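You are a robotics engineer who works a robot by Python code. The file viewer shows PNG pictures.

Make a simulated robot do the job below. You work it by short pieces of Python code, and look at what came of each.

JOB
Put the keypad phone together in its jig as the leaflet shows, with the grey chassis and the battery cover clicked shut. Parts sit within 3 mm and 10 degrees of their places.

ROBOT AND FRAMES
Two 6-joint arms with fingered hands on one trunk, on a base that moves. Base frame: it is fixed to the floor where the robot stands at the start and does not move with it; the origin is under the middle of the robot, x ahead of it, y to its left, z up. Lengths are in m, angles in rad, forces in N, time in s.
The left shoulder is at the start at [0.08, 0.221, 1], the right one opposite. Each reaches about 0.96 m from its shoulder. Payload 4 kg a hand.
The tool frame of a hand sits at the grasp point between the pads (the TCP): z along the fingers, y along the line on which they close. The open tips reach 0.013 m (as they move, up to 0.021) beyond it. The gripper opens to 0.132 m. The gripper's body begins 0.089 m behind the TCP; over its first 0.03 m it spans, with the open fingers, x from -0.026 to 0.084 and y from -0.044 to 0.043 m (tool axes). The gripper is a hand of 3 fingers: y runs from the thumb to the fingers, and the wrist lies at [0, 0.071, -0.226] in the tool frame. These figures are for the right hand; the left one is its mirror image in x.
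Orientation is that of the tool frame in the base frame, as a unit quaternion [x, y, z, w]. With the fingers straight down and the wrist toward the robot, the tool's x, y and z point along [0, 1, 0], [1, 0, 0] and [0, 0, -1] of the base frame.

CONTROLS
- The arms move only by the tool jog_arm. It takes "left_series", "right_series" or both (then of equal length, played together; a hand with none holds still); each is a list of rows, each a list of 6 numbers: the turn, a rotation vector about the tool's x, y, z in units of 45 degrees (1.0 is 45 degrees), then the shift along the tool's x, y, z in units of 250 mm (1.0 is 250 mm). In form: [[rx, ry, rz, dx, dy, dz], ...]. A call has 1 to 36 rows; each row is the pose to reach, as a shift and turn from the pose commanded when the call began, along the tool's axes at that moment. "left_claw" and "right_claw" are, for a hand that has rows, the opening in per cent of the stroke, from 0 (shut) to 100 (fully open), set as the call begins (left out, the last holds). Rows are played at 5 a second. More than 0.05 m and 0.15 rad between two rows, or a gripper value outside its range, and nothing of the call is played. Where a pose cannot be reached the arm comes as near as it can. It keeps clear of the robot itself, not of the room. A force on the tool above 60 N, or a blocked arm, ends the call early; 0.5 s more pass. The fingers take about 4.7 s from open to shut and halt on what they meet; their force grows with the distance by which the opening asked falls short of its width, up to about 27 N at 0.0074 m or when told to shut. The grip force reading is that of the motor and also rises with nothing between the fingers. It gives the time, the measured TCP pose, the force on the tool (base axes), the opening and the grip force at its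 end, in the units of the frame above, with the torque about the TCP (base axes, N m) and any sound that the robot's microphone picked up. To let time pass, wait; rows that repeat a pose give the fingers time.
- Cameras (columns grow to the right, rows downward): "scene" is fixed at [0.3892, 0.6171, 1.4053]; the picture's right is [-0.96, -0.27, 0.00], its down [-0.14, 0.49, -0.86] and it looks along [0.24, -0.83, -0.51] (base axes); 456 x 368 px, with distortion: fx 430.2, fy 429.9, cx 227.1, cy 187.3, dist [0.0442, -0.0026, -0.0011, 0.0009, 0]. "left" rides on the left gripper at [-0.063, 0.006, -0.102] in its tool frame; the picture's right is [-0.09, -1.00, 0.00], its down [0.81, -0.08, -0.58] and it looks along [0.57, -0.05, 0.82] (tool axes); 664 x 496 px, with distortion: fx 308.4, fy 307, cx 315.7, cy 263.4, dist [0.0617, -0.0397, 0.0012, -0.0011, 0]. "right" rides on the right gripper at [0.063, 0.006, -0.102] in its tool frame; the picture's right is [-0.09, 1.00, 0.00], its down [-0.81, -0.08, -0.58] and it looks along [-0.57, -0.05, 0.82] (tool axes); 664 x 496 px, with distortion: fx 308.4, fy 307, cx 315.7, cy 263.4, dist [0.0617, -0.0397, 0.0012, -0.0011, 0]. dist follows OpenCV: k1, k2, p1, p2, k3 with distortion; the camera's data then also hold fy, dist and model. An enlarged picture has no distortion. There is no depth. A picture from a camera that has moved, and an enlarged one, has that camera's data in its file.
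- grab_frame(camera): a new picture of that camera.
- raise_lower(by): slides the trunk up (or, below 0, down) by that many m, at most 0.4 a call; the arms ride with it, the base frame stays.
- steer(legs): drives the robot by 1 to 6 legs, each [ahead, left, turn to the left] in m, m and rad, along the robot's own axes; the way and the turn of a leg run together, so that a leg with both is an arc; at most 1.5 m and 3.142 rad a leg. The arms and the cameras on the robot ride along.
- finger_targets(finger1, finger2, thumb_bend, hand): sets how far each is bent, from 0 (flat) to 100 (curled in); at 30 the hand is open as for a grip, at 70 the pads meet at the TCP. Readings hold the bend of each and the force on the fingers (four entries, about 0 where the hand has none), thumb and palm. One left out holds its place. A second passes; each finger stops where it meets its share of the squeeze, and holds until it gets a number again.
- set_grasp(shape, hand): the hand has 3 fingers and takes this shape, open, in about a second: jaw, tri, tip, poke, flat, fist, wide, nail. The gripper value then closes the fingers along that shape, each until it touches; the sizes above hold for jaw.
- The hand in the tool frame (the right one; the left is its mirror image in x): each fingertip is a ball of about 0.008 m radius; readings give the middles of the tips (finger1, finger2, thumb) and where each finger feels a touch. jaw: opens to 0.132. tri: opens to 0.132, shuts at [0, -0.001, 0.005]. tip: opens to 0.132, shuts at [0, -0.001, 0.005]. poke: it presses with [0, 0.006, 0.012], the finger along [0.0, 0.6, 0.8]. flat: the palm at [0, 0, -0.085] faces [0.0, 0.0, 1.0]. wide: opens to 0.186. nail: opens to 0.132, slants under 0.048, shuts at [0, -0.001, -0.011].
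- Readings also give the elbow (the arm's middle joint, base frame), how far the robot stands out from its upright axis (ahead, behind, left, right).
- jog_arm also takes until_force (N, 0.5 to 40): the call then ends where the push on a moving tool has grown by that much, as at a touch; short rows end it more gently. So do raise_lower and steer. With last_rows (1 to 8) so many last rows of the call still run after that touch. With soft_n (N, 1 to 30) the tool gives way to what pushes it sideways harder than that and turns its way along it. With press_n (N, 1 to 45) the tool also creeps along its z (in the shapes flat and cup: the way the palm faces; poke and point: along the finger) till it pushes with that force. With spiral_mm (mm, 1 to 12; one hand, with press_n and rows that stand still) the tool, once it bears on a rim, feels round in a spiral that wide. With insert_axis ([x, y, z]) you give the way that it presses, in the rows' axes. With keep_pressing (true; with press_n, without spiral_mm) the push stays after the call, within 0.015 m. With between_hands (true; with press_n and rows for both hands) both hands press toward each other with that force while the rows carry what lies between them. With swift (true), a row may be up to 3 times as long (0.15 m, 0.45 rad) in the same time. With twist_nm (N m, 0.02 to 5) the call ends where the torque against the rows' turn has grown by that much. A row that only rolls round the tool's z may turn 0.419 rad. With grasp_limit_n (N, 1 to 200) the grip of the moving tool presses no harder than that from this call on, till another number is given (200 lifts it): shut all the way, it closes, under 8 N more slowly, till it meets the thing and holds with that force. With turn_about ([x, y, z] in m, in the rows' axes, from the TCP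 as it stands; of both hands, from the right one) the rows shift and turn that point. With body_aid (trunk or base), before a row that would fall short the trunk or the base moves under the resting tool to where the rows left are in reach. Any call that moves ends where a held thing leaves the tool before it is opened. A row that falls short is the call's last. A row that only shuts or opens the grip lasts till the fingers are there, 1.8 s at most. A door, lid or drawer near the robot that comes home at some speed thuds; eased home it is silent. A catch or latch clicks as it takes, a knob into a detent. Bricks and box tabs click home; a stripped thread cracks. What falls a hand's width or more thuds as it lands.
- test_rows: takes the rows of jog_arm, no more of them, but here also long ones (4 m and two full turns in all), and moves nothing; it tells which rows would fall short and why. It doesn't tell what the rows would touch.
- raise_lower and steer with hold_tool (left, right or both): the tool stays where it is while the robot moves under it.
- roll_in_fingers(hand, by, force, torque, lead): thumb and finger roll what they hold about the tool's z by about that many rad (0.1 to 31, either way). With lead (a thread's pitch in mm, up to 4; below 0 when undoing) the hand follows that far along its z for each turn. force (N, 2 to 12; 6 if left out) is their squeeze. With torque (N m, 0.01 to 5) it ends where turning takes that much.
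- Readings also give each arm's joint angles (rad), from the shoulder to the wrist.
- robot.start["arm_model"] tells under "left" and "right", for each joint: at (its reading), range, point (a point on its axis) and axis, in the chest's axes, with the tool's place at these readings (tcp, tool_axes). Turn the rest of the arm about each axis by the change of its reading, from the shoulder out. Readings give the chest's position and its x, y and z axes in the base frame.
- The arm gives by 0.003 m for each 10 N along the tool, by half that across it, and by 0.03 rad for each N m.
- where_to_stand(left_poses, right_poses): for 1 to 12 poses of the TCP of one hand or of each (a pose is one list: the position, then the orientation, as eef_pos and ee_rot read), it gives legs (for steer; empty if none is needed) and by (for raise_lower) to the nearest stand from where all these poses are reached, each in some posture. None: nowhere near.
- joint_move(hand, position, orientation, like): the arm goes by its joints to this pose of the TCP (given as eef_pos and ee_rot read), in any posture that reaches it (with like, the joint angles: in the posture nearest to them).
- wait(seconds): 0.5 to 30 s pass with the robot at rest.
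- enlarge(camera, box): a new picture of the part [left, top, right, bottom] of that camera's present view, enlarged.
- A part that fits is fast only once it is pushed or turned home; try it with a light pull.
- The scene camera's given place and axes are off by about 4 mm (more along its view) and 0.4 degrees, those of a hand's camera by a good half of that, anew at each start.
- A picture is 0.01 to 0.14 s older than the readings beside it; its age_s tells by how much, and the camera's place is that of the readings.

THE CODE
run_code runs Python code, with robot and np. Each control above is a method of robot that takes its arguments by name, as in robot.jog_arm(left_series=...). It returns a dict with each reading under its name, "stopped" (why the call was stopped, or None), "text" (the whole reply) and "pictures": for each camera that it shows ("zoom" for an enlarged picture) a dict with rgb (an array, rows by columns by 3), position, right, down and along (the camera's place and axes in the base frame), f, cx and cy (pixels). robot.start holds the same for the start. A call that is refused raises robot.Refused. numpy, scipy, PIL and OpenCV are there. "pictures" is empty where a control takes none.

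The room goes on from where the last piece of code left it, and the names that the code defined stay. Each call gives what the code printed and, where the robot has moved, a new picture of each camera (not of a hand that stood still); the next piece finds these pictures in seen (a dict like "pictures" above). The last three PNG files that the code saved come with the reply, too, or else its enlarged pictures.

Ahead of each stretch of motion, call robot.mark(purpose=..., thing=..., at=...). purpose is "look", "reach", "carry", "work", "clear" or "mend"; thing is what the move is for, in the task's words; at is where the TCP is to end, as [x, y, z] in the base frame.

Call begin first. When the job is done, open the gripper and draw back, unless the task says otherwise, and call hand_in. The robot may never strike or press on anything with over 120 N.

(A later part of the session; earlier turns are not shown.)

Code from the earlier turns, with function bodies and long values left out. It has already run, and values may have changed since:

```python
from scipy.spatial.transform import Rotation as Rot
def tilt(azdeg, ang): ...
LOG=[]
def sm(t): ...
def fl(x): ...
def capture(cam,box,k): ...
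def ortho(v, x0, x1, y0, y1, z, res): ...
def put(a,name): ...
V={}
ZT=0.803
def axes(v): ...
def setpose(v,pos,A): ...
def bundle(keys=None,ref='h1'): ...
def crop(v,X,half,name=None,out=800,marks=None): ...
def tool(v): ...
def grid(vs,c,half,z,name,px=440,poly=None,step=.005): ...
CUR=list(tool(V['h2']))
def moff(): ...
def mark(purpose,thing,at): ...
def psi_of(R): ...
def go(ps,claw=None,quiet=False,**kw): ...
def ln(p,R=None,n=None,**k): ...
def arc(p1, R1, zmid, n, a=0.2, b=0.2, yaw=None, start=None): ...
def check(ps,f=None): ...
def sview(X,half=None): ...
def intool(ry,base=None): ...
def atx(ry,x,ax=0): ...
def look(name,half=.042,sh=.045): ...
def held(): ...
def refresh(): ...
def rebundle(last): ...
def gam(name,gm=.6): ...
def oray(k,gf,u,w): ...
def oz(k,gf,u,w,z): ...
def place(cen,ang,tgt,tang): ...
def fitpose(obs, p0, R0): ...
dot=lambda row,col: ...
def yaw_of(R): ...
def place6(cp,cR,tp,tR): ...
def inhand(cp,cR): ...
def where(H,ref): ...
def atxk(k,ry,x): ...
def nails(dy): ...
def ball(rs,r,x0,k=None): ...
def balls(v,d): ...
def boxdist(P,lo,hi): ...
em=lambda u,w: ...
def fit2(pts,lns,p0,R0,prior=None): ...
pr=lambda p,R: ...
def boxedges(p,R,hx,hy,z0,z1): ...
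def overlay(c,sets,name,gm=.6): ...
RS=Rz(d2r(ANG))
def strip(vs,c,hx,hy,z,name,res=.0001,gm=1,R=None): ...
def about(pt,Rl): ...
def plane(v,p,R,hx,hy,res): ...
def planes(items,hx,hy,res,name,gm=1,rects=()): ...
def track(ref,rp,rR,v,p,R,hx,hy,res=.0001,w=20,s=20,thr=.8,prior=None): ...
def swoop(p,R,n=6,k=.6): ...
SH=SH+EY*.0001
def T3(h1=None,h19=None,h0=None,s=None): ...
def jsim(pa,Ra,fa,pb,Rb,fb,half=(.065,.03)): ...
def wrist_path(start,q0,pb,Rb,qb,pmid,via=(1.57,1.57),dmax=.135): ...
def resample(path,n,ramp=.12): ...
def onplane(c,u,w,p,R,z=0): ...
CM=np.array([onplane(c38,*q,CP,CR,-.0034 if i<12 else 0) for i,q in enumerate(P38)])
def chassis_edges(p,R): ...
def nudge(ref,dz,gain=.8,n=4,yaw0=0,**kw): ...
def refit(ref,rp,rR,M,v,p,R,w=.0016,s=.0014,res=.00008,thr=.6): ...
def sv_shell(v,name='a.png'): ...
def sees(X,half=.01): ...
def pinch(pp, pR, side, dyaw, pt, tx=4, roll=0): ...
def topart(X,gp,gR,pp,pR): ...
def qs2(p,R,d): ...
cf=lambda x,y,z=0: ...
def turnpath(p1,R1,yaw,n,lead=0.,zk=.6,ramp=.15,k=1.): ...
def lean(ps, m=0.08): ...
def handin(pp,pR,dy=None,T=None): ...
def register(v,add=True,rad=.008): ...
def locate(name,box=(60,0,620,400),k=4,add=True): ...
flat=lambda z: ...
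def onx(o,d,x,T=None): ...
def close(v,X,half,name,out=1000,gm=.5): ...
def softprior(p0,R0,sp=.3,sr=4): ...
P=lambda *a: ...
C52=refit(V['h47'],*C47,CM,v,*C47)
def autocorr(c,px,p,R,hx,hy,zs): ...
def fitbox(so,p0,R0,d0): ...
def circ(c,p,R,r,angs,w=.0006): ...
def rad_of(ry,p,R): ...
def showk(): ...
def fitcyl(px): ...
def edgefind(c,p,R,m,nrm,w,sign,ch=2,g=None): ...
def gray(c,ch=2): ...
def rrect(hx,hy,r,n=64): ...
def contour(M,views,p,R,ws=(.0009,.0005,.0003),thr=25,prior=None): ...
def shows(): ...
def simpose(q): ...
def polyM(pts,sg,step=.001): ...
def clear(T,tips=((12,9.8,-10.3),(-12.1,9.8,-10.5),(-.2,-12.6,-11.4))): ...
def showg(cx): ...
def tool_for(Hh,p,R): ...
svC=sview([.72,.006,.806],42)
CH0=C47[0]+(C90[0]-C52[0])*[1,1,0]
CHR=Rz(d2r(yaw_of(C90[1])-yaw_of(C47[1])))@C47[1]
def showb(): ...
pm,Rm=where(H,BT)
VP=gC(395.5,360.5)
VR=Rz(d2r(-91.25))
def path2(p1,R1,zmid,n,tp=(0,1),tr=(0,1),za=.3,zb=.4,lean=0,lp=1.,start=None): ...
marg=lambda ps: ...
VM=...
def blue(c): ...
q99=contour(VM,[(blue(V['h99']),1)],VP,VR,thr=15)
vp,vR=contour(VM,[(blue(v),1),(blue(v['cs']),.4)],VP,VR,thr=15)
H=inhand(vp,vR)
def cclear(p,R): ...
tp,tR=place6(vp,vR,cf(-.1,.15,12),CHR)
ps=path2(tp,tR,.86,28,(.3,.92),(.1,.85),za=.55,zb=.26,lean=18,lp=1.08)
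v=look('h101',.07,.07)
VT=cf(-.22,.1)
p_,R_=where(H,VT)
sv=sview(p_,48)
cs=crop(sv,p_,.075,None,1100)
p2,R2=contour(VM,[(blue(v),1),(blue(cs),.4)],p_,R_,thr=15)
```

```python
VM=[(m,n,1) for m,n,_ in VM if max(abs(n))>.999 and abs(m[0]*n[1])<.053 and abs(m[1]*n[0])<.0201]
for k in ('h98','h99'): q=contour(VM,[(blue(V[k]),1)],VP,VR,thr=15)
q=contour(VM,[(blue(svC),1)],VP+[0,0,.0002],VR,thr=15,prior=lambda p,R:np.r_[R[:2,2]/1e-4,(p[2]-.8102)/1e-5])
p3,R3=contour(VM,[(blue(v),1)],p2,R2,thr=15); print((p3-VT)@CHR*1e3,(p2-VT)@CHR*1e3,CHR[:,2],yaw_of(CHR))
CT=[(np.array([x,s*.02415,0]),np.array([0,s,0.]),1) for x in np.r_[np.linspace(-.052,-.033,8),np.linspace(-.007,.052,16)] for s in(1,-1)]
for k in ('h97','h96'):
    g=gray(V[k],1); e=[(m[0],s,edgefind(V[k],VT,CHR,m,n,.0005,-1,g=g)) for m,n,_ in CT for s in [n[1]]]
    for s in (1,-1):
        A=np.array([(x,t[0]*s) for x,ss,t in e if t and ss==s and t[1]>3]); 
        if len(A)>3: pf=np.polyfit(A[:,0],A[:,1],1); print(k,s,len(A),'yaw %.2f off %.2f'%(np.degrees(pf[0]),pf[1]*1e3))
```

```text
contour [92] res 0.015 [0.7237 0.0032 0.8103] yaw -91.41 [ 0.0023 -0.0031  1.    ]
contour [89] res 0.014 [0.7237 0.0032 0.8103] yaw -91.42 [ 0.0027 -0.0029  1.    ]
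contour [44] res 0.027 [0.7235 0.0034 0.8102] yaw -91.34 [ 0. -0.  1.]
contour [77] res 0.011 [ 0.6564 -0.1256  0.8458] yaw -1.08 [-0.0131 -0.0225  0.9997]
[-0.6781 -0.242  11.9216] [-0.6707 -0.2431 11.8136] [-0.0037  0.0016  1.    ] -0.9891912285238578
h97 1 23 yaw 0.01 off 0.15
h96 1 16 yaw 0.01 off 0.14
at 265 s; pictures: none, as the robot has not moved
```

```python
Hs=inhand(p2,R2); H=inhand(p2-R2[:,2]*.0072,R2)
T=tool_for(H,VT+[0,0,.0013],CHR)
ps=swoop(*T,4)
if check(ps):
    go(ps)
def cov(name):
    global v,Hs,H,pm,Rm
    v=locate(name); p_,R_=CUR[0]+CUR[1]@Hs[0],CUR[1]@Hs[1]; cs=crop(sview(p_,48),p_,.075,None,1100)
    p2,R2=contour(VM,[(blue(v),1),(blue(cs),.25)],p_,R_,thr=15); print('slip',np.round((p2-p_)@CHR*1e3,2),np.round(np.degrees(Rot.from_matrix(R_.T@R2).as_rotvec()),2))
    Hs=inhand(p2,R2); H=inhand(p2-R2[:,2]*.0072,R2); pm,Rm=where(H,VT); print('rot vs chassis',np.degrees(Rot.from_matrix(CHR.T@R2).as_rotvec()))
    put(((cs['rgb']/255.)**.6*255).astype('uint8')[250:1000],'a.png'); v['cs']=cs
cov('h102')
```

```text
step 0.001 0.015 margins [0.07, 0.07, 0.07, 0.07, 0.07] [-0.6221  0.0788  0.      1.4294 -0.6133 -1.9372 -1.0295]
every row is in reach
t 266.0 stop None pos [ 0.6601 -0.122   0.8385] psi 88.9 z [-0.0043 -0.0339 -0.9994] F [0.1, 0.2, -0.2] w 0.0384 gf 8.4 [3.9, 2.9, 0.0, 0.0, 7.9, 0.1]
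   q [-0.62, 0.079, 0.0, 1.433, -0.611, -1.934, -1.03] chest [0.2515, -0.0593, 1.4909] tips [[0.0117, 0.0276, -0.0115], [-0.012, 0.0262, -0.0108], [0.0007, -0.0288, -0.0113]]
   >> right_touch: [[0.0098, 0.0227, -0.0029], [-0.0131, 0.0234, -0.0037], [0.0056, -0.0292, -0.0008]]
h102 (162, 196, 0.022) tool [ 0.6576 -0.1229  0.8391] psi 88.86 z [-0.002  -0.0367 -0.9993] vs aim mm [ 0.01 -0.58  0.17] vs reading [-2.5 -0.9  0.6]
contour [77, 47] res 0.014 [ 0.6571 -0.1259  0.8427] yaw -1.09 [-0.0016  0.0033  1.    ]
slip [-0.02  0.01  0.11] [-0.19  0.16 -0.04]
part off mm [-0.01 -0.59  1.58] yaw off 0.18 normal [-0.0016  0.0033  1.    ]
rot vs chassis [-0.0992  0.1176 -0.0984]
at 266 s; pictures: scene, right, a.png
```

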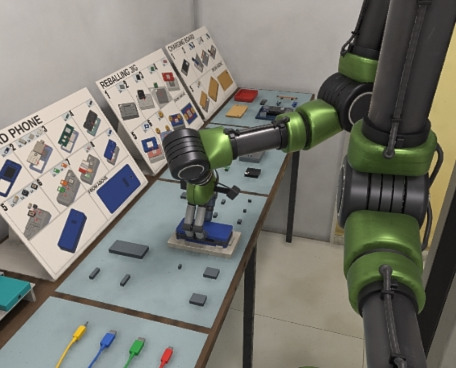

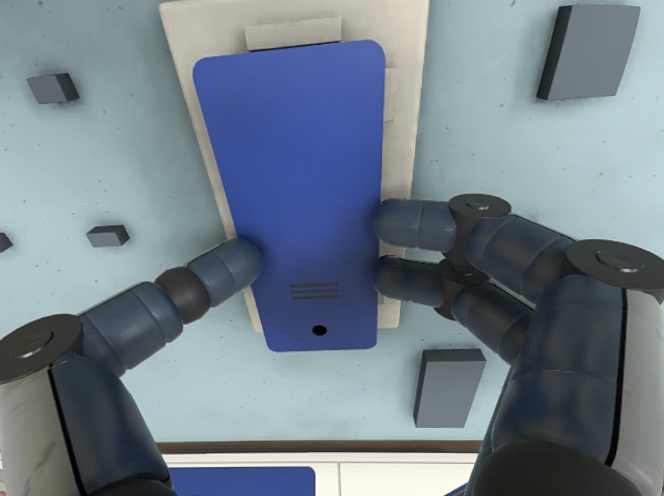

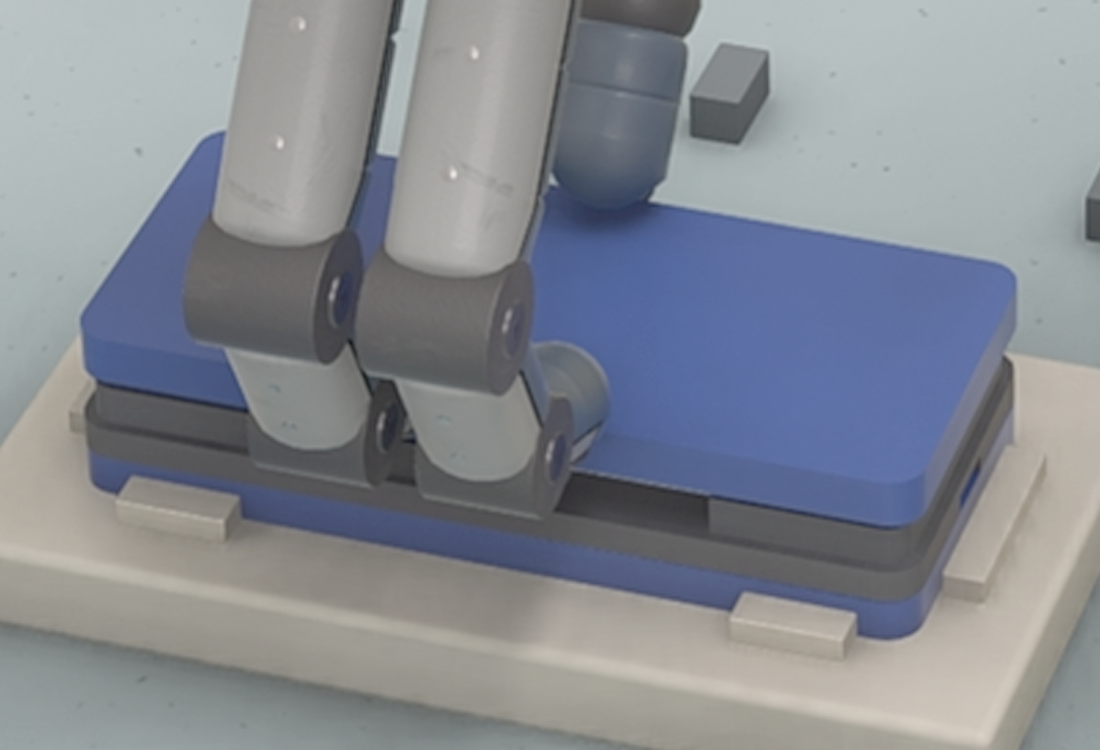

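```python
go(swoop(CUR[0]+np.array(P(0,.55,-2.6)),CUR[1],4,k=.45)); cov('h103')
```

```text
t 267.7 stop None pos [ 0.6619 -0.121   0.8347] psi 88.9 z [-0.0063 -0.0339 -0.9994] F [-0.3, -0.5, -0.2] w 0.0384 gf 8.1 [3.8, 3.1, 0.1, 0.0, 8.6, 0.0]
   q [-0.621, 0.084, 0.0, 1.417, -0.607, -1.925, -1.023] chest [0.2516, -0.0593, 1.4908] tips [[0.0117, 0.0276, -0.0115], [-0.0118, 0.028, -0.0108], [0.0007, -0.0288, -0.0113]]
   >> right_touch: [[0.0096, 0.0224, -0.0035], [-0.0134, 0.0232, -0.0033], [0.005, -0.0289, -0.0009]]
h103 (151, 178, 0.02) tool [ 0.6582 -0.1221  0.8355] psi 88.87 z [-0.0029 -0.0369 -0.9993] vs aim mm [ 0.6   0.26 -1.01] vs reading [-3.7 -1.1  0.8]
contour [77, 49] res 0.017 [ 0.6576 -0.1251  0.8389] yaw -1.10 [ 0.001 -0.001  1.   ]
slip [-0.01  0.03 -0.12] [ 0.26  0.1  -0.02]
part off mm [ 0.54  0.3  -2.14] yaw off 0.17 normal [ 0.001 -0.001  1.   ]
rot vs chassis [ 0.1457  0.2719 -0.1096]
at 268 s; pictures: scene, right, a.png
```

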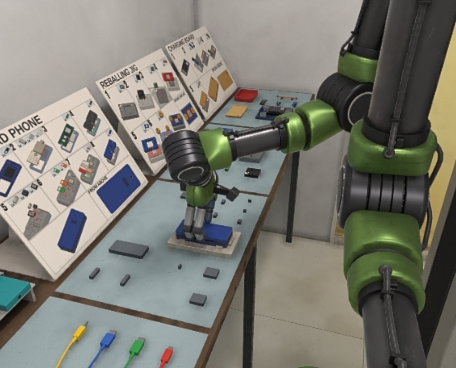

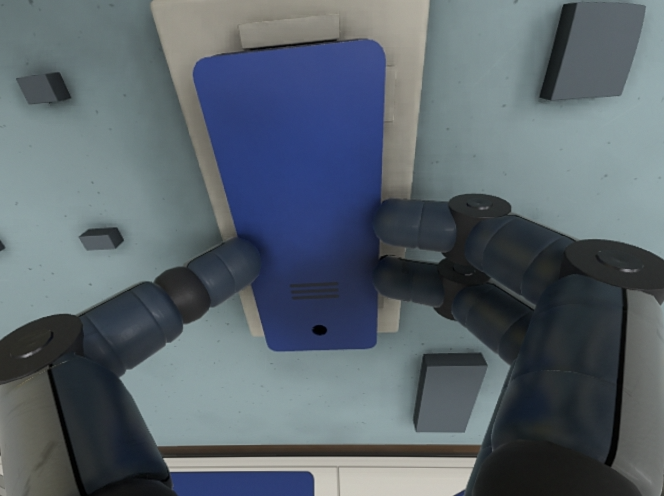

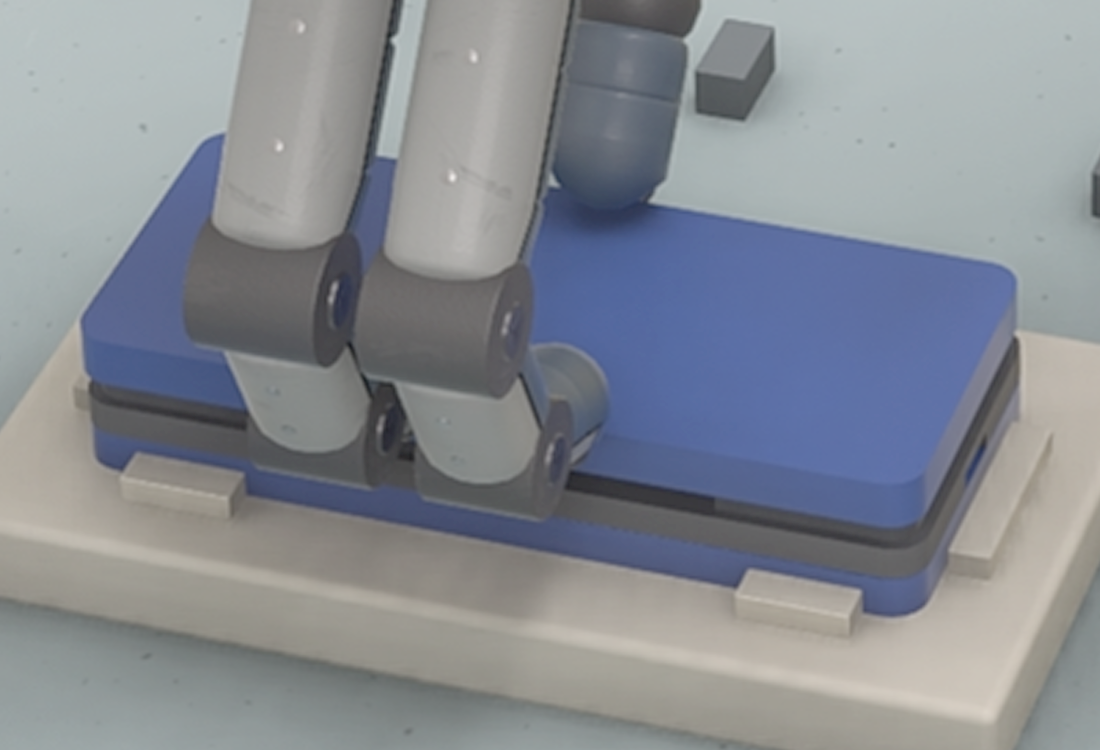

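```python
mark('work','battery cover',CUR[0]-[0,0,.004])
t=(CUR[0]+np.array(P(-.35,-.15,0)),CUR[1]); ax=fl(CUR[1].T@[0,0,-1.])
r=go([t]*11,press_n=10,insert_axis=ax); cov('h104')
```

```text
t 270.1 stop None pos [ 0.6606 -0.1223  0.8309] psi 88.9 z [-0.0023 -0.034  -0.9994] F [-1.6, -2.8, 11.3] w 0.0399 gf 7.9 [5.4, 3.7, 0.1, 0.1, 12.9, 0.1]
   q [-0.623, 0.087, 0.0, 1.398, -0.606, -1.911, -1.011] chest [0.2523, -0.0595, 1.491] tips [[0.0123, 0.0265, -0.0114], [-0.012, 0.0273, -0.0115], [0.0007, -0.0287, -0.0118]]
   >> right_mean force: [-1.33, -2.16, 8.44]
   >> right_touch: [[0.0112, 0.0225, -0.0033], [-0.0156, 0.0234, -0.0047], [0.0053, -0.0287, -0.002]]
   >> heard: snap
h104 (135, 172, 0.022) tool [ 0.6578 -0.122   0.8309] psi 88.89 z [-0.0003 -0.0378 -0.9993] vs aim mm [ 0.58  1.05 -0.85] vs reading [-2.8  0.3 -0. ]
contour [76, 48] res 0.016 [ 0.6573 -0.1252  0.8351] yaw -1.06 [ 0.0006 -0.      1.    ]
slip [-0.01 -0.34  0.72] [-0.01  0.12  0.02]
part off mm [ 0.19  0.1  -6.  ] yaw off 0.21 normal [ 0.0006 -0.      1.    ]
rot vs chassis [ 0.0921  0.2465 -0.0681]
at 270 s; pictures: scene, right, a.png
```

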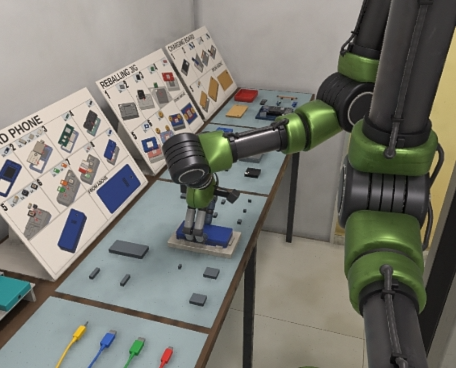

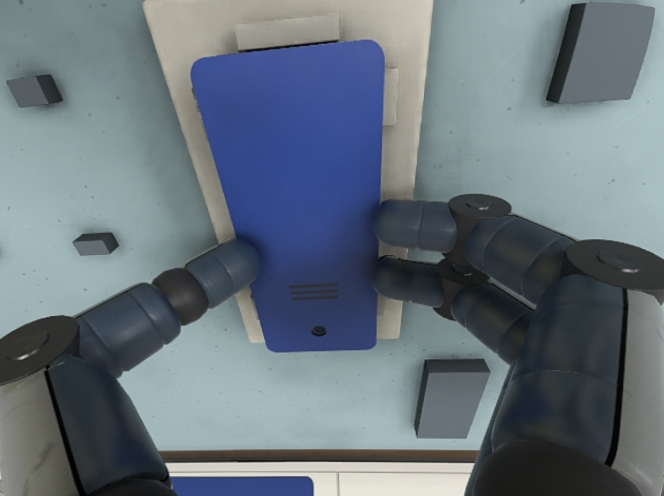

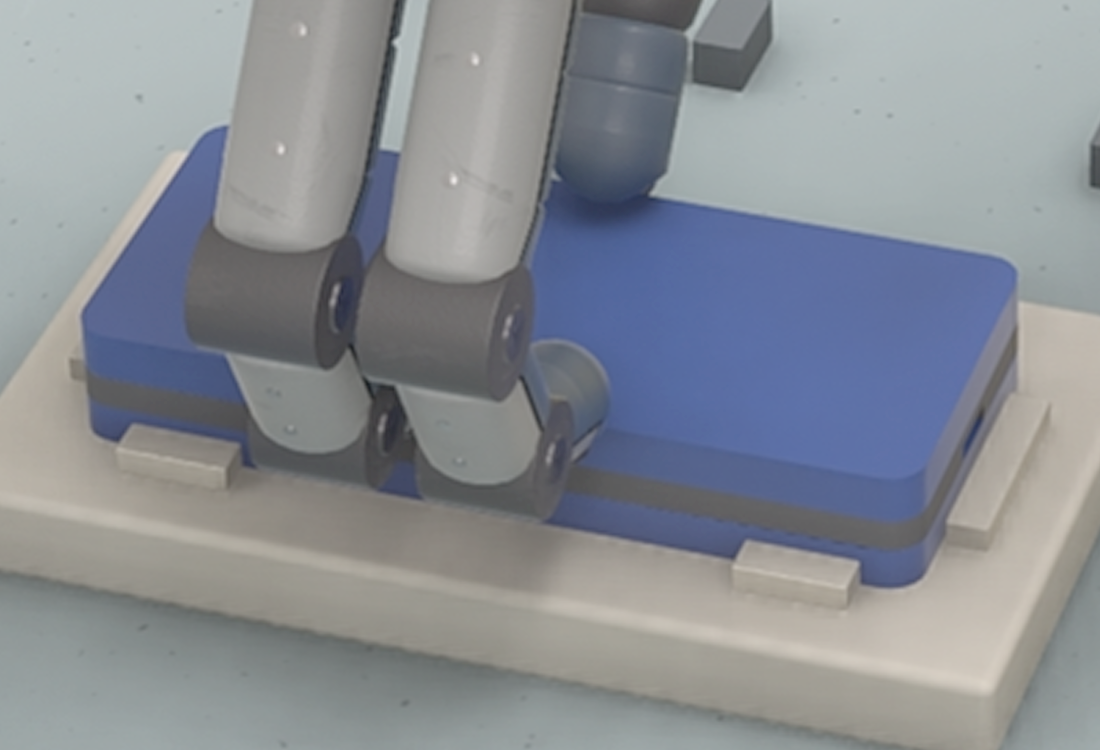

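```python
sv0=sview(cf(0,0),48); pc0=CUR[0]+CUR[1]@Hs[0]
go(ln(CUR[0]+[0,0,.0056],CUR[1],n=4)); cov('h105'); print('rise',(CUR[0]+CUR[1]@Hs[0]-pc0)*1e3)
sv1=sview(cf(0,0),48)
put(np.vstack([np.hstack([crop(s,cf(x,25,-8),.016,None,520)['rgb'] for s in (sv0,sv1)]) for x in (-52,52)]),'b.png'); gam('b.png')
```

```text
t 271.1 stop None pos [ 0.66   -0.1221  0.8314] psi 88.9 z [-0.0043 -0.0339 -0.9994] F [-0.1, -0.6, -0.7] w 0.0393 gf 8.6 [3.5, 4.3, 0.0, 0.0, 9.0, 0.1]
   q [-0.621, 0.084, 0.0, 1.407, -0.606, -1.916, -1.016] chest [0.2523, -0.0588, 1.4906] tips [[0.012, 0.0282, -0.0107], [-0.012, 0.0279, -0.0108], [0.0007, -0.0287, -0.0118]]
   >> right_touch: [[0.0099, 0.0234, -0.0031], [-0.0114, 0.0236, -0.0027], [0.0052, -0.0287, -0.0021]]
h105 (142, 162, 0.02) tool [ 0.6578 -0.1224  0.8318] psi 88.89 z [-0.0022 -0.036  -0.9994] vs aim mm [-0.06 -0.42 -4.68] vs reading [-2.2 -0.3  0.4]
contour [76, 48] res 0.019 [ 0.6572 -0.1251  0.8356] yaw -1.06 [0.0012 0.0114 0.9999]
slip [ 0.    0.6  -0.44] [-0.76 -0.09 -0.  ]
part off mm [ 0.14  0.19 -5.53] yaw off 0.21 normal [0.0012 0.0114 0.9999]
rot vs chassis [-0.5634  0.267  -0.0706]
rise [-0.0353  0.1742  0.4687]
at 271 s; pictures: scene, a.png, b.png
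```

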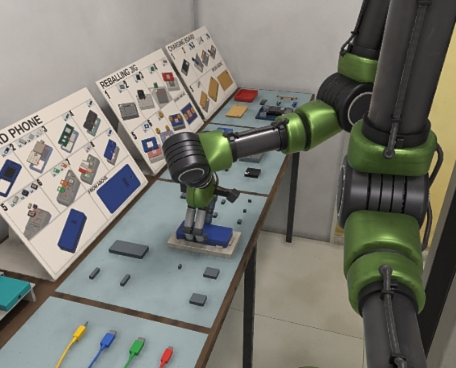

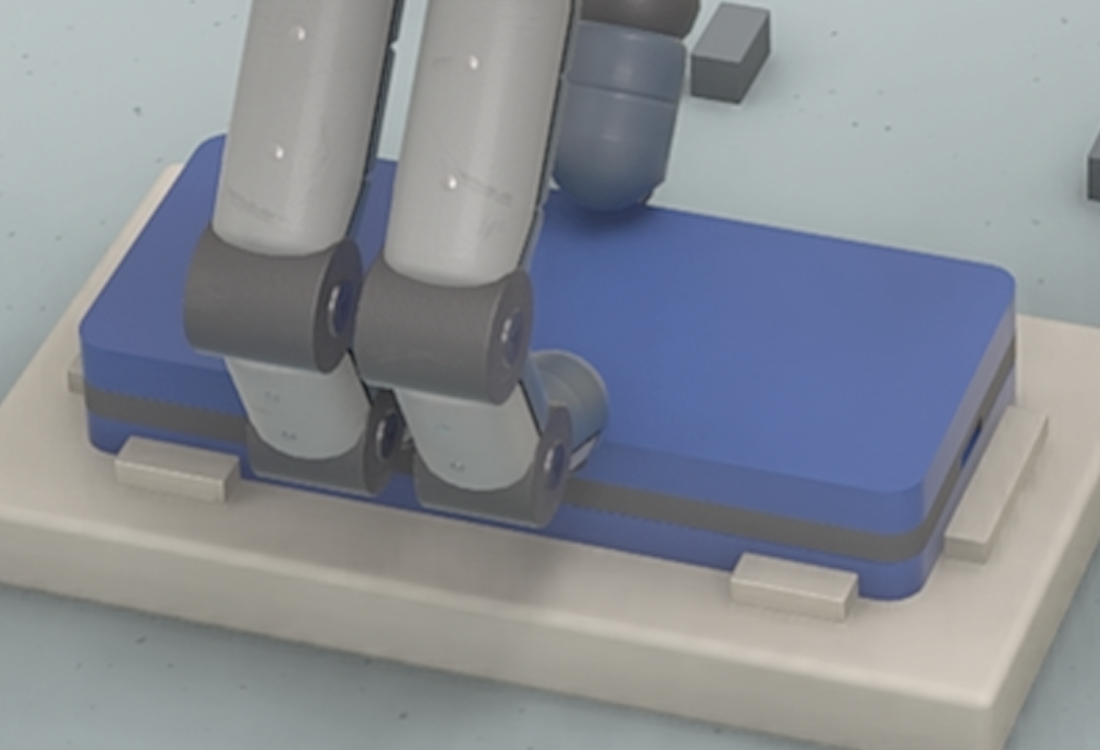

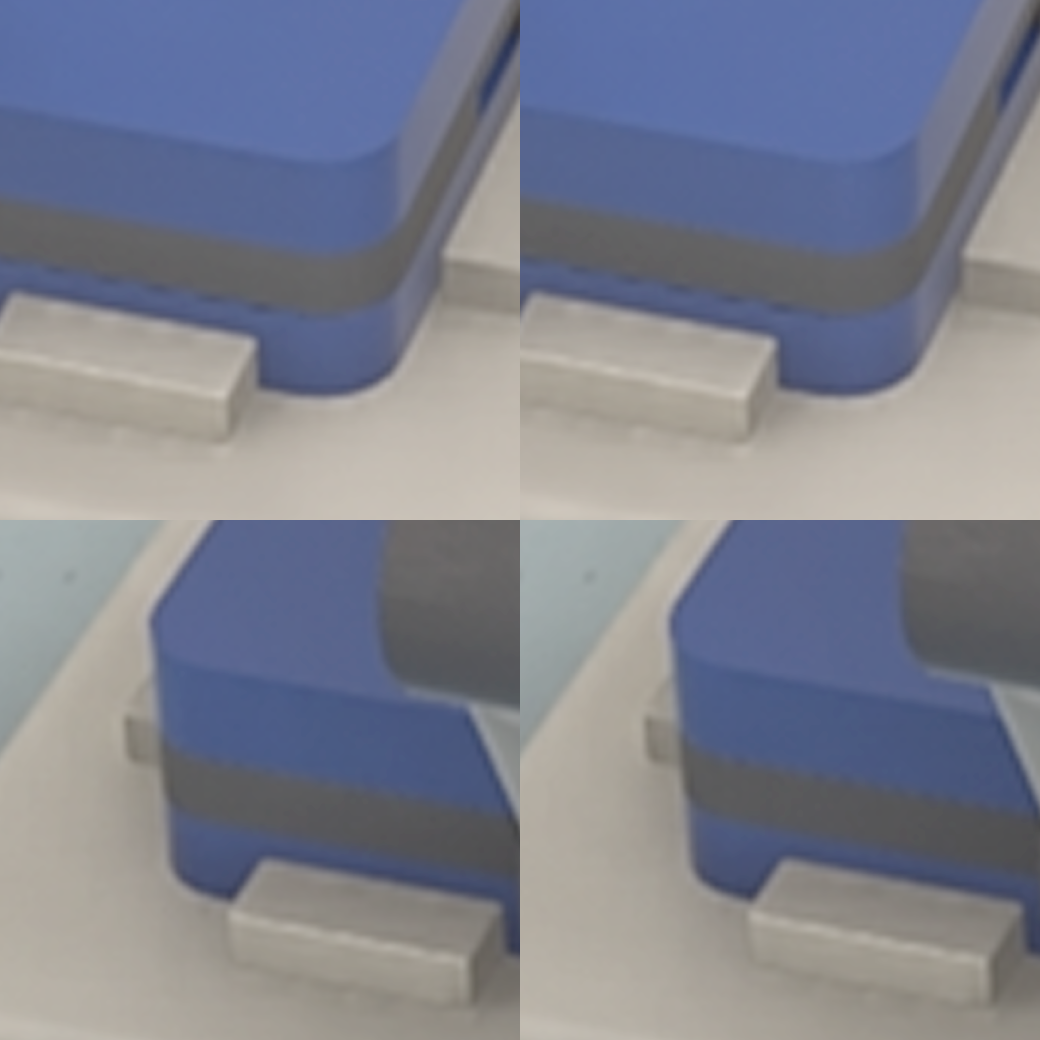

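```python
go(ln(CUR[0]+[0,0,.0016],CUR[1],n=2)); cov('h106'); print('rise',(CUR[0]+CUR[1]@Hs[0]-pc0)*1e3)
sv1=sview(cf(0,0),48)
put(np.vstack([np.hstack([crop(s,cf(x,25,-8),.016,None,520)['rgb'] for s in (sv0,sv1)]) for x in (-52,52)]),'b.png'); gam('b.png')
```

```text
t 271.7 stop None pos [ 0.6607 -0.1218  0.8319] psi 88.9 z [-0.0043 -0.0339 -0.9994] F [-0.5, -0.8, -0.9] w 0.0392 gf 7.5 [2.9, 3.0, 0.0, 0.0, 9.1, 0.1]
   q [-0.621, 0.084, 0.0, 1.41, -0.607, -1.92, -1.018] chest [0.2523, -0.059, 1.4907] tips [[0.012, 0.0282, -0.0107], [-0.012, 0.0279, -0.0108], [0.0007, -0.0287, -0.0118]]
   >> right_touch: [[0.01, 0.0228, -0.0037], [-0.0134, 0.0236, -0.0027], [0.0059, -0.0283, -0.0024]]
h106 (148, 189, 0.02) tool [ 0.6577 -0.1224  0.8331] psi 88.89 z [-0.0021 -0.0373 -0.9993] vs aim mm [-0.06 -0.   -0.31] vs reading [-3.  -0.6  1.2]
contour [76, 48] res 0.023 [ 0.6572 -0.125   0.8367] yaw -1.05 [-0.0014  0.018   0.9998]
slip [-0.01  0.1  -0.12] [-0.3  -0.15  0.  ]
part off mm [ 0.09  0.25 -4.36] yaw off 0.22 normal [-0.0014  0.018   0.9998]
rot vs chassis [-0.9414  0.1126 -0.0627]
rise [-0.1057  0.2818  1.642 ]
at 272 s; pictures: scene, a.png, b.png
```

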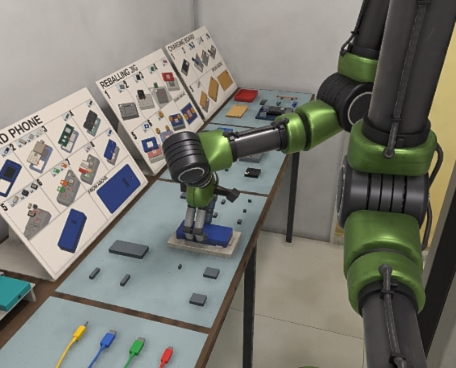

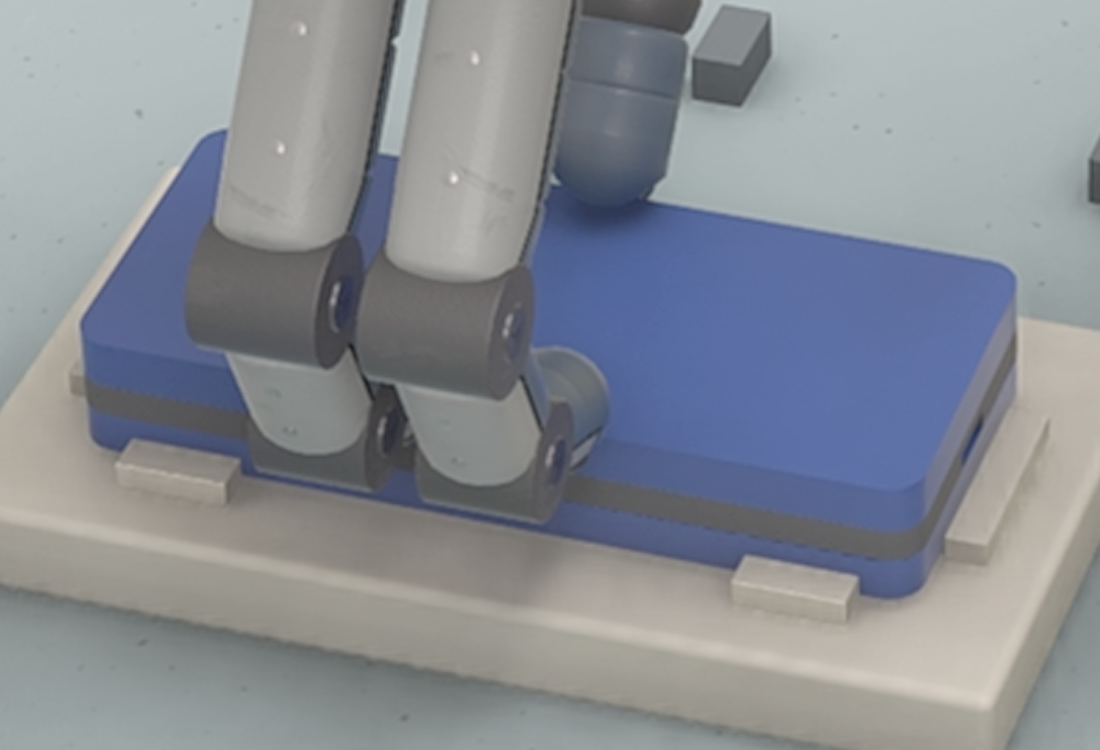

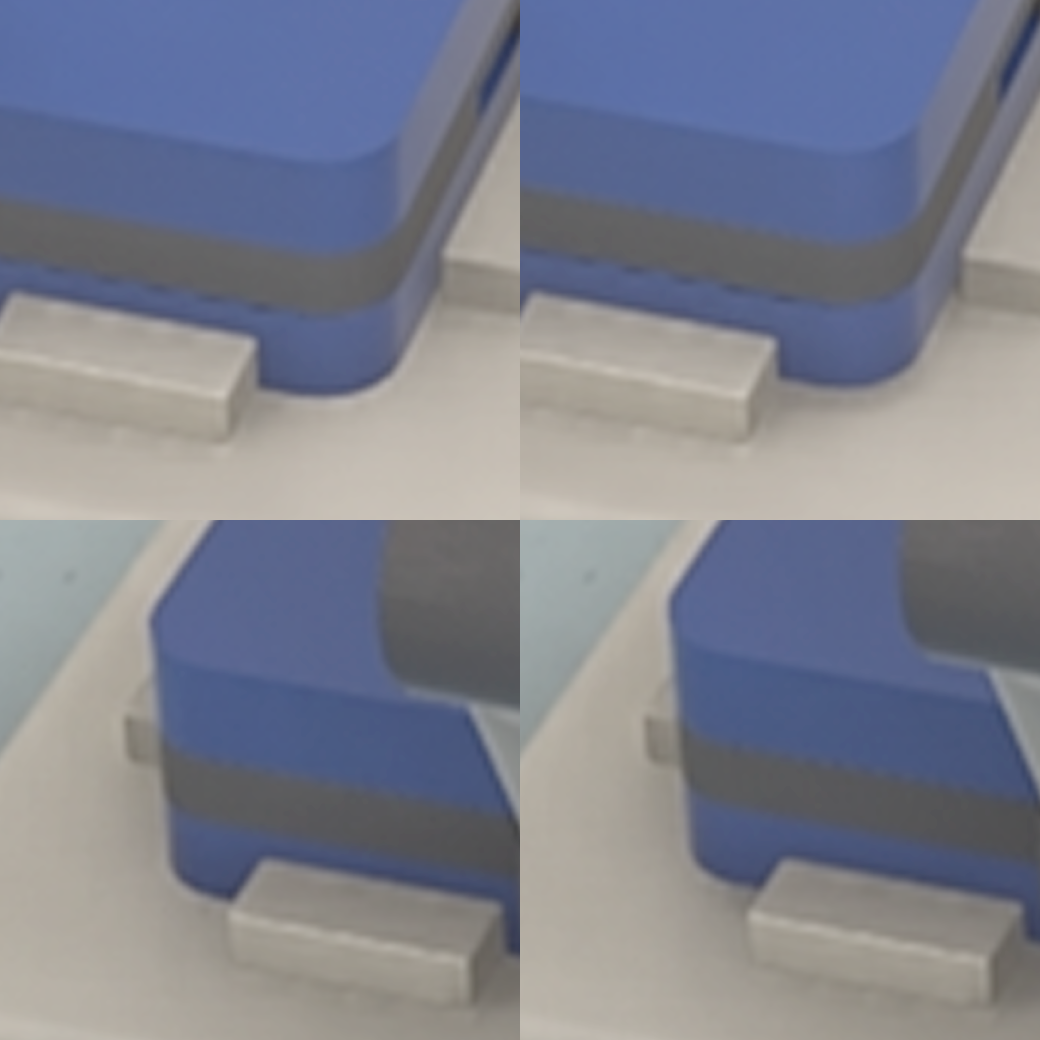

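```python
go(ln(CUR[0]-[0,0,.0024],CUR[1],n=3)); cov('h107')
ps=[tuple(CUR)]*2+[(CUR[0]+[0,0,.09*sm(i/10)],tilt(210,18*sm((i/10-.1)/.9))@CUR[1]) for i in range(1,11)]
if (pm-VT)[2]<-.0055 and check(ps):
    mark('clear','battery cover',ps[-1][0])
    go(ps,claw=70); v=locate('h108')
    cs=crop(sview(cf(0,0),48),cf(0,0,-4),.08,'a.png',1000); gam('a.png')
    q=contour(VM,[(blue(v),1),(blue(cs),.4)],VT+[0,0,.0012],CHR,thr=15); print((q[0]-VT)@CHR*1e3,(q[0]-SH)@RS*1e3)
    crop(v,cf(0,0),.085,'b.png',1000); gam('b.png')
```

```text
t 272.5 stop None pos [ 0.6616 -0.1213  0.831 ] psi 89.0 z [-0.0043 -0.034  -0.9994] F [-1.2, -1.7, 0.2] w 0.0392 gf 8.3 [3.0, 2.8, 0.0, 0.1, 9.5, 0.1]
   q [-0.621, 0.084, 0.0, 1.407, -0.606, -1.916, -1.016] chest [0.2523, -0.059, 1.4908] tips [[0.012, 0.0282, -0.0107], [-0.012, 0.0279, -0.0108], [0.0007, -0.0287, -0.0118]]
   >> right_touch: [[0.0099, 0.0224, -0.0024], [-0.0124, 0.0242, -0.0028], [0.0049, -0.029, -0.0022]]
h107 (154, 175, 0.021) tool [ 0.6576 -0.1224  0.832 ] psi 88.91 z [-0.0022 -0.0369 -0.9993] vs aim mm [-0.1  -0.01  1.26] vs reading [-4.  -1.1  1. ]
contour [76, 49] res 0.018 [ 0.6571 -0.125   0.8356] yaw -1.07 [0.0007 0.0154 0.9999]
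slip [ 0.01 -0.03  0.05] [ 0.12  0.12 -0.02]
part off mm [-0.01  0.23 -5.45] yaw off 0.20 normal [0.0007 0.0154 0.9999]
rot vs chassis [-0.795   0.2365 -0.0741]
at 272 s; pictures: scene, a.png
```

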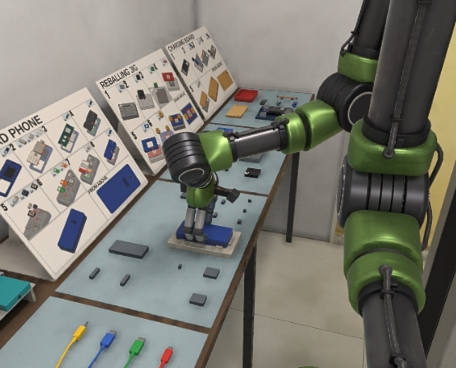

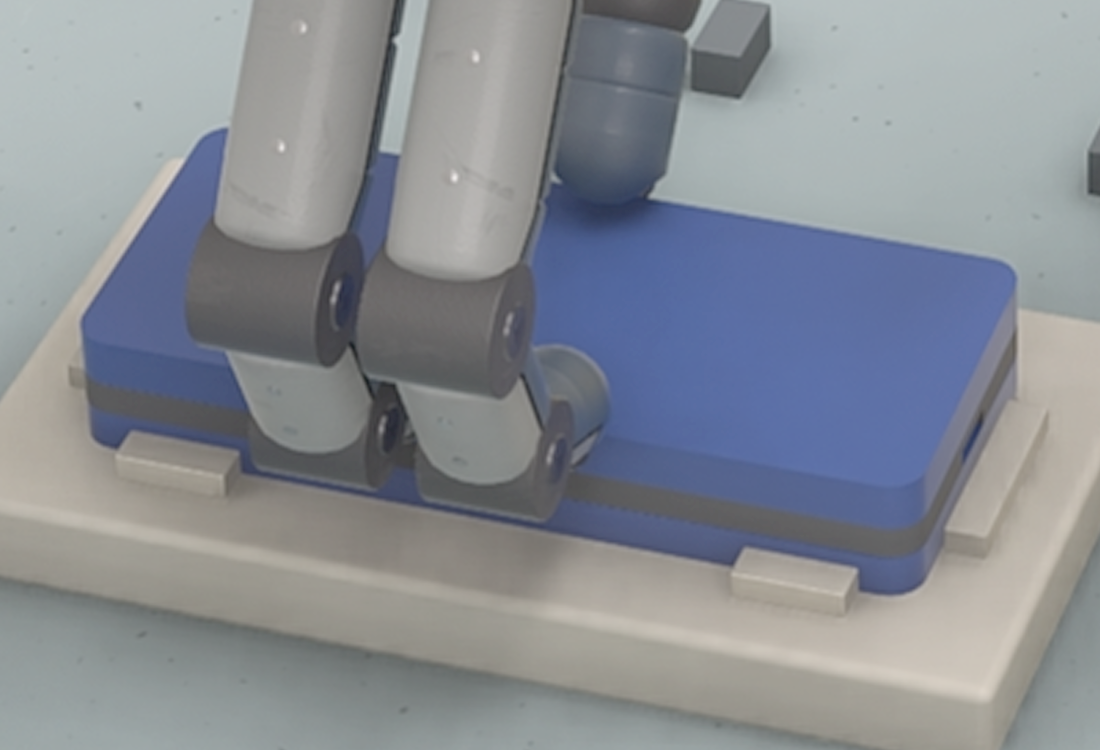

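```python
go(ln(CUR[0]-[0,0,.0012],CUR[1],n=2))
ps=[tuple(CUR)]*2+[(CUR[0]+[0,0,.09*sm(i/10)],tilt(210,20*sm(i/10))@CUR[1]) for i in range(1,11)]
if check(ps):
    mark('clear','battery cover',ps[-1][0])
    go(ps,claw=70); v=locate('h108')
    cs=crop(sview(cf(0,0),48),cf(0,0,-4),.08,'a.png',1000); gam('a.png')
    q=contour(VM,[(blue(v),1),(blue(cs),.4)],VT+[0,0,.0012],CHR,thr=15); print((q[0]-VT)@CHR*1e3,(q[0]-SH)@RS*1e3)
    crop(v,cf(0,0),.085,'b.png',1000); gam('b.png')
```

```text
t 273.0 stop None pos [ 0.6616 -0.1212  0.8306] psi 89.0 z [-0.0023 -0.032  -0.9995] F [-0.7, -2.0, 2.2] w 0.0392 gf 8.3 [4.2, 2.9, 0.1, 0.0, 10.2, 0.0]
   q [-0.621, 0.084, 0.0, 1.405, -0.606, -1.915, -1.014] chest [0.252, -0.059, 1.4908] tips [[0.012, 0.0282, -0.0107], [-0.012, 0.0279, -0.0108], [0.0007, -0.0287, -0.0118]]
   >> right_touch: [[0.0106, 0.0227, -0.0031], [-0.013, 0.0228, -0.0032], [0.0051, -0.0299, -0.0013]]
step 0.013 0.052 margins [0.09, 0.09, 0.09, 0.09, 0.09, 0.09, 0.1, 0.1, 0.11, 0.12, 0.13, 0.13, 0.13] [-0.6449 -0.1421  0.      1.9091 -0.6285 -1.876  -0.9574]
every row is in reach
t 276.9 stop None pos [ 0.6611 -0.1213  0.9194] psi 89.8 z [ 0.2916  0.1326 -0.9473] F [-0.3, 0.0, -0.3] w 0.0917 gf 0.0 [0.0, 0.1, 0.0, 0.0, 0.0, 0.1]
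   q [-0.646, -0.134, 0.0, 1.902, -0.628, -1.878, -0.958] chest [0.2519, -0.059, 1.4908] tips [[0.012, 0.0529, 0.0048], [-0.0116, 0.0544, 0.005], [-0.0003, -0.055, 0.0039]]
h108 (284, 396, 0.022) tool [ 0.6577 -0.122   0.9207] psi 89.75 z [ 0.292   0.1294 -0.9476] vs aim mm [ 0.05  0.36 -0.08] vs reading [-3.4 -0.7  1.3]
contour [75, 61] res 0.022 [ 0.657  -0.1253  0.8352] yaw -0.98 [ 0.0005 -0.0085  1.    ]
[-0.0426 -0.0044  1.3496] [-0.2728  0.2603 13.7341]
at 277 s; pictures: scene, right, a.png, b.png
```

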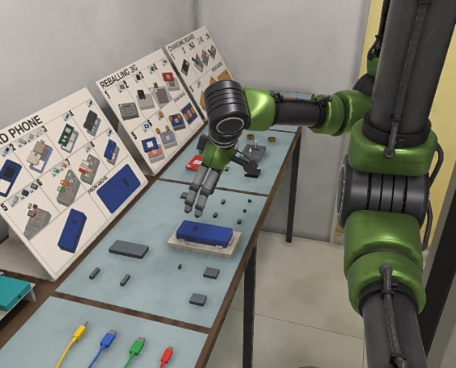

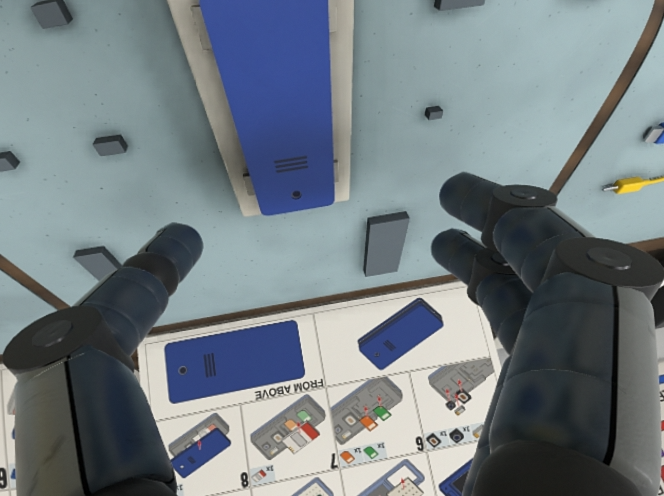

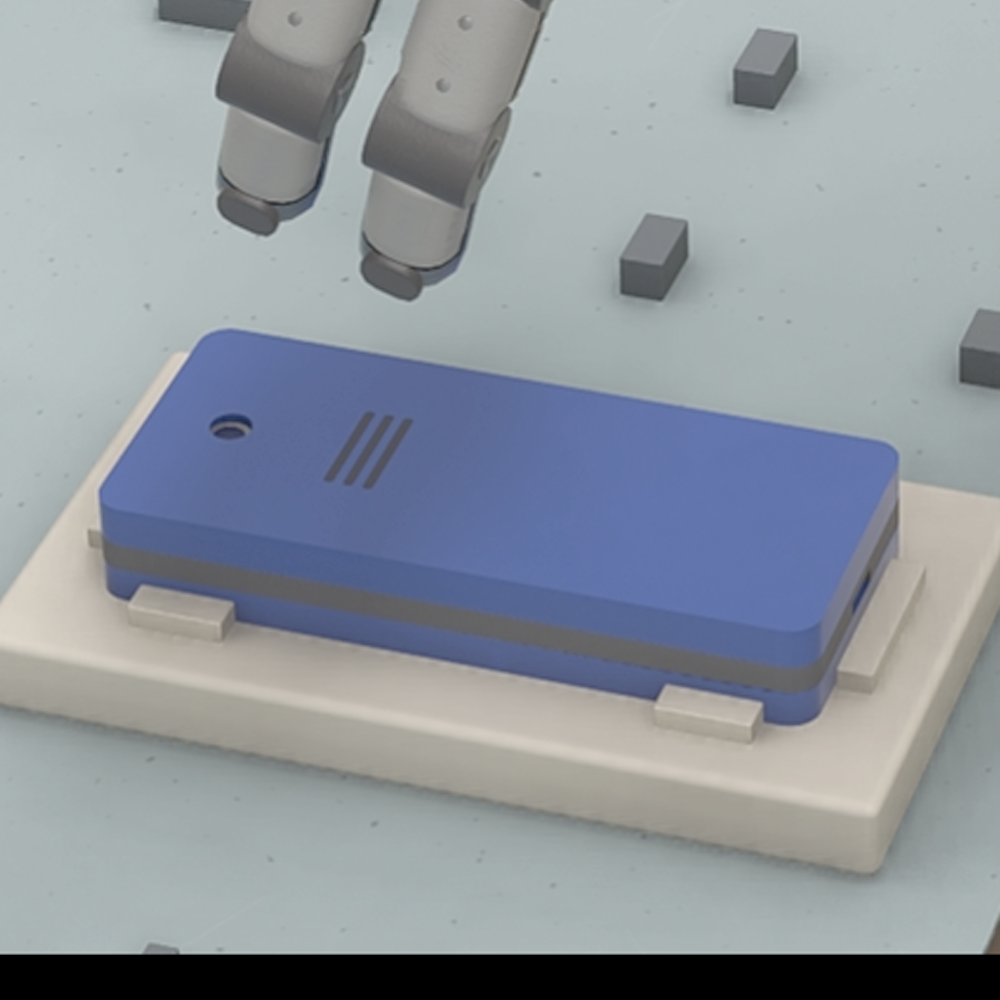

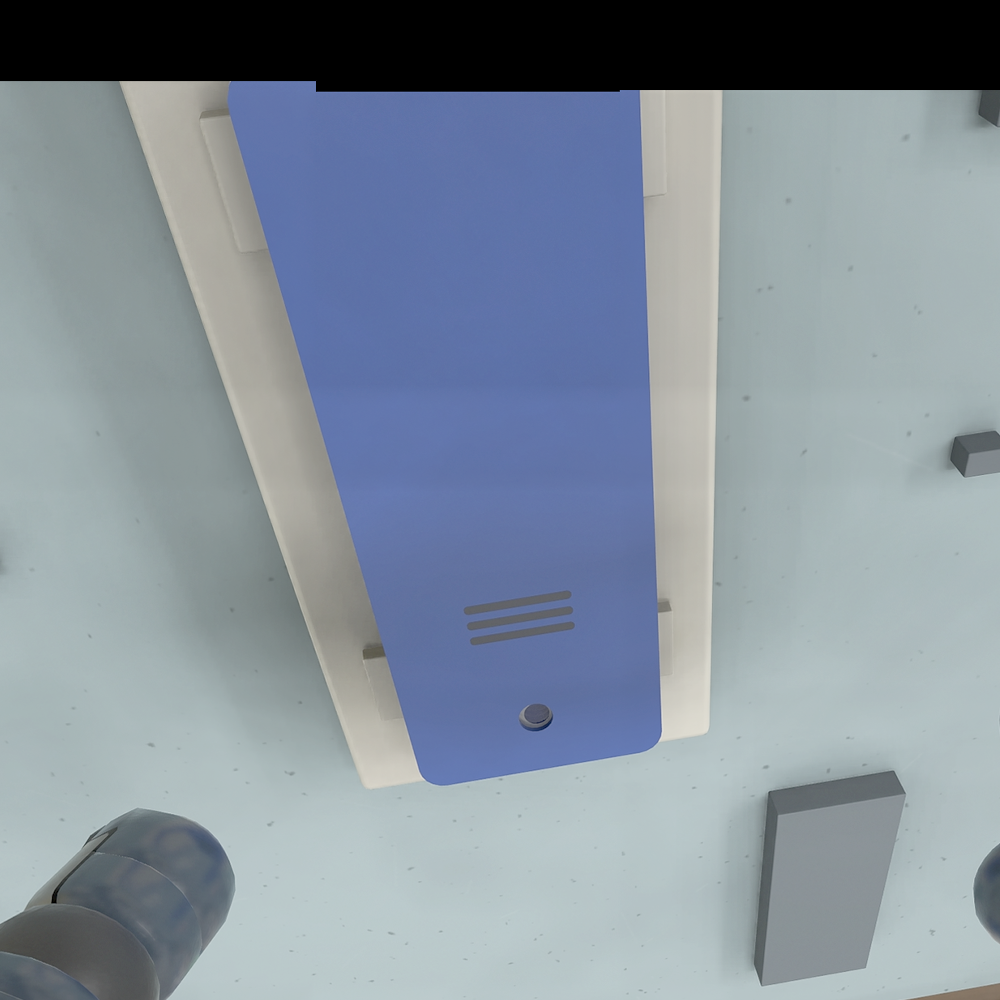

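```python
sf=capture('scene',[40,160,290,340],4); setpose(sf,V['s0']['position'],axes(V['s0']))
put(np.vstack([ortho(s,.55,.9,-.38,.13,ZT,.0006) for s in (V['s0'],sf)]).astype('uint8'),'a.png')
r=robot.grab_frame(camera='scene'); put(np.hstack([np.asarray(robot.start['pictures']['scene']['rgb']),np.asarray(r['pictures']['scene']['rgb'])]).astype('uint8'),'b.png')
print([(x['clock'],x['heard']) for x in LOG if 'heard' in x], max(np.linalg.norm(x['right_force']) for x in LOG if 'right_force' in x))
```

```text
[(134.4, 'snap'), (270.1, 'snap')] 11.751170154499508
at 277 s; pictures: a.png, b.png
```

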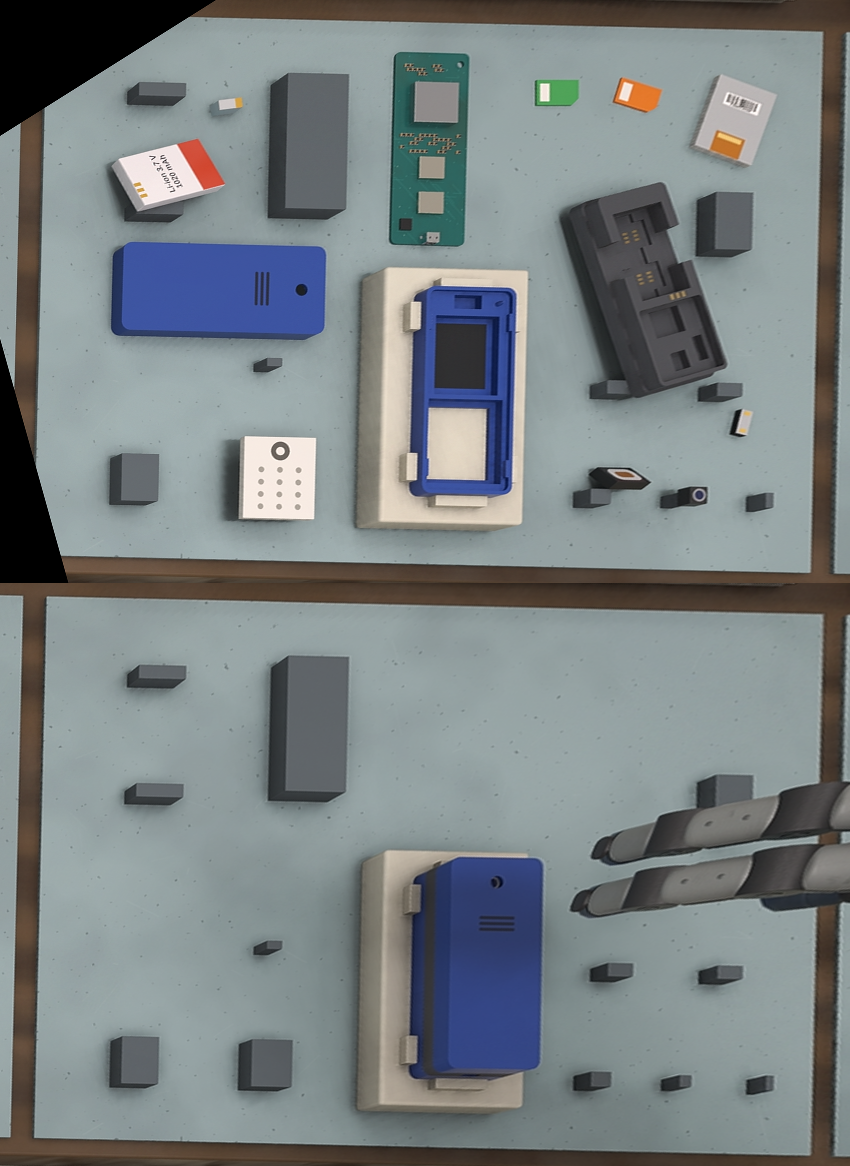

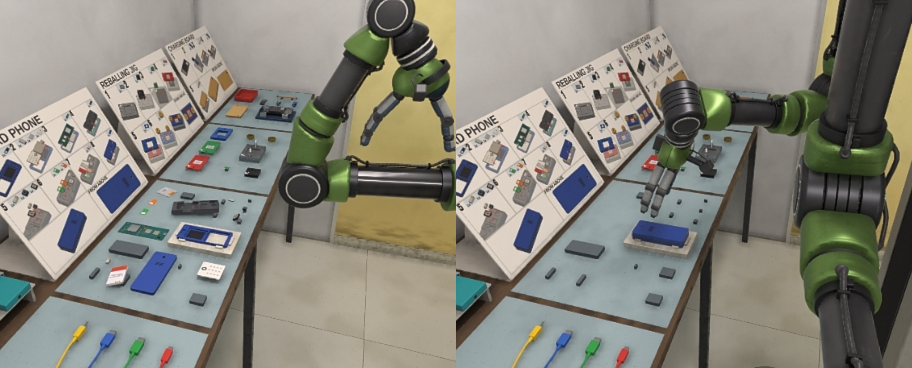

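Request:
hand_in()

```text
Handed in.
```

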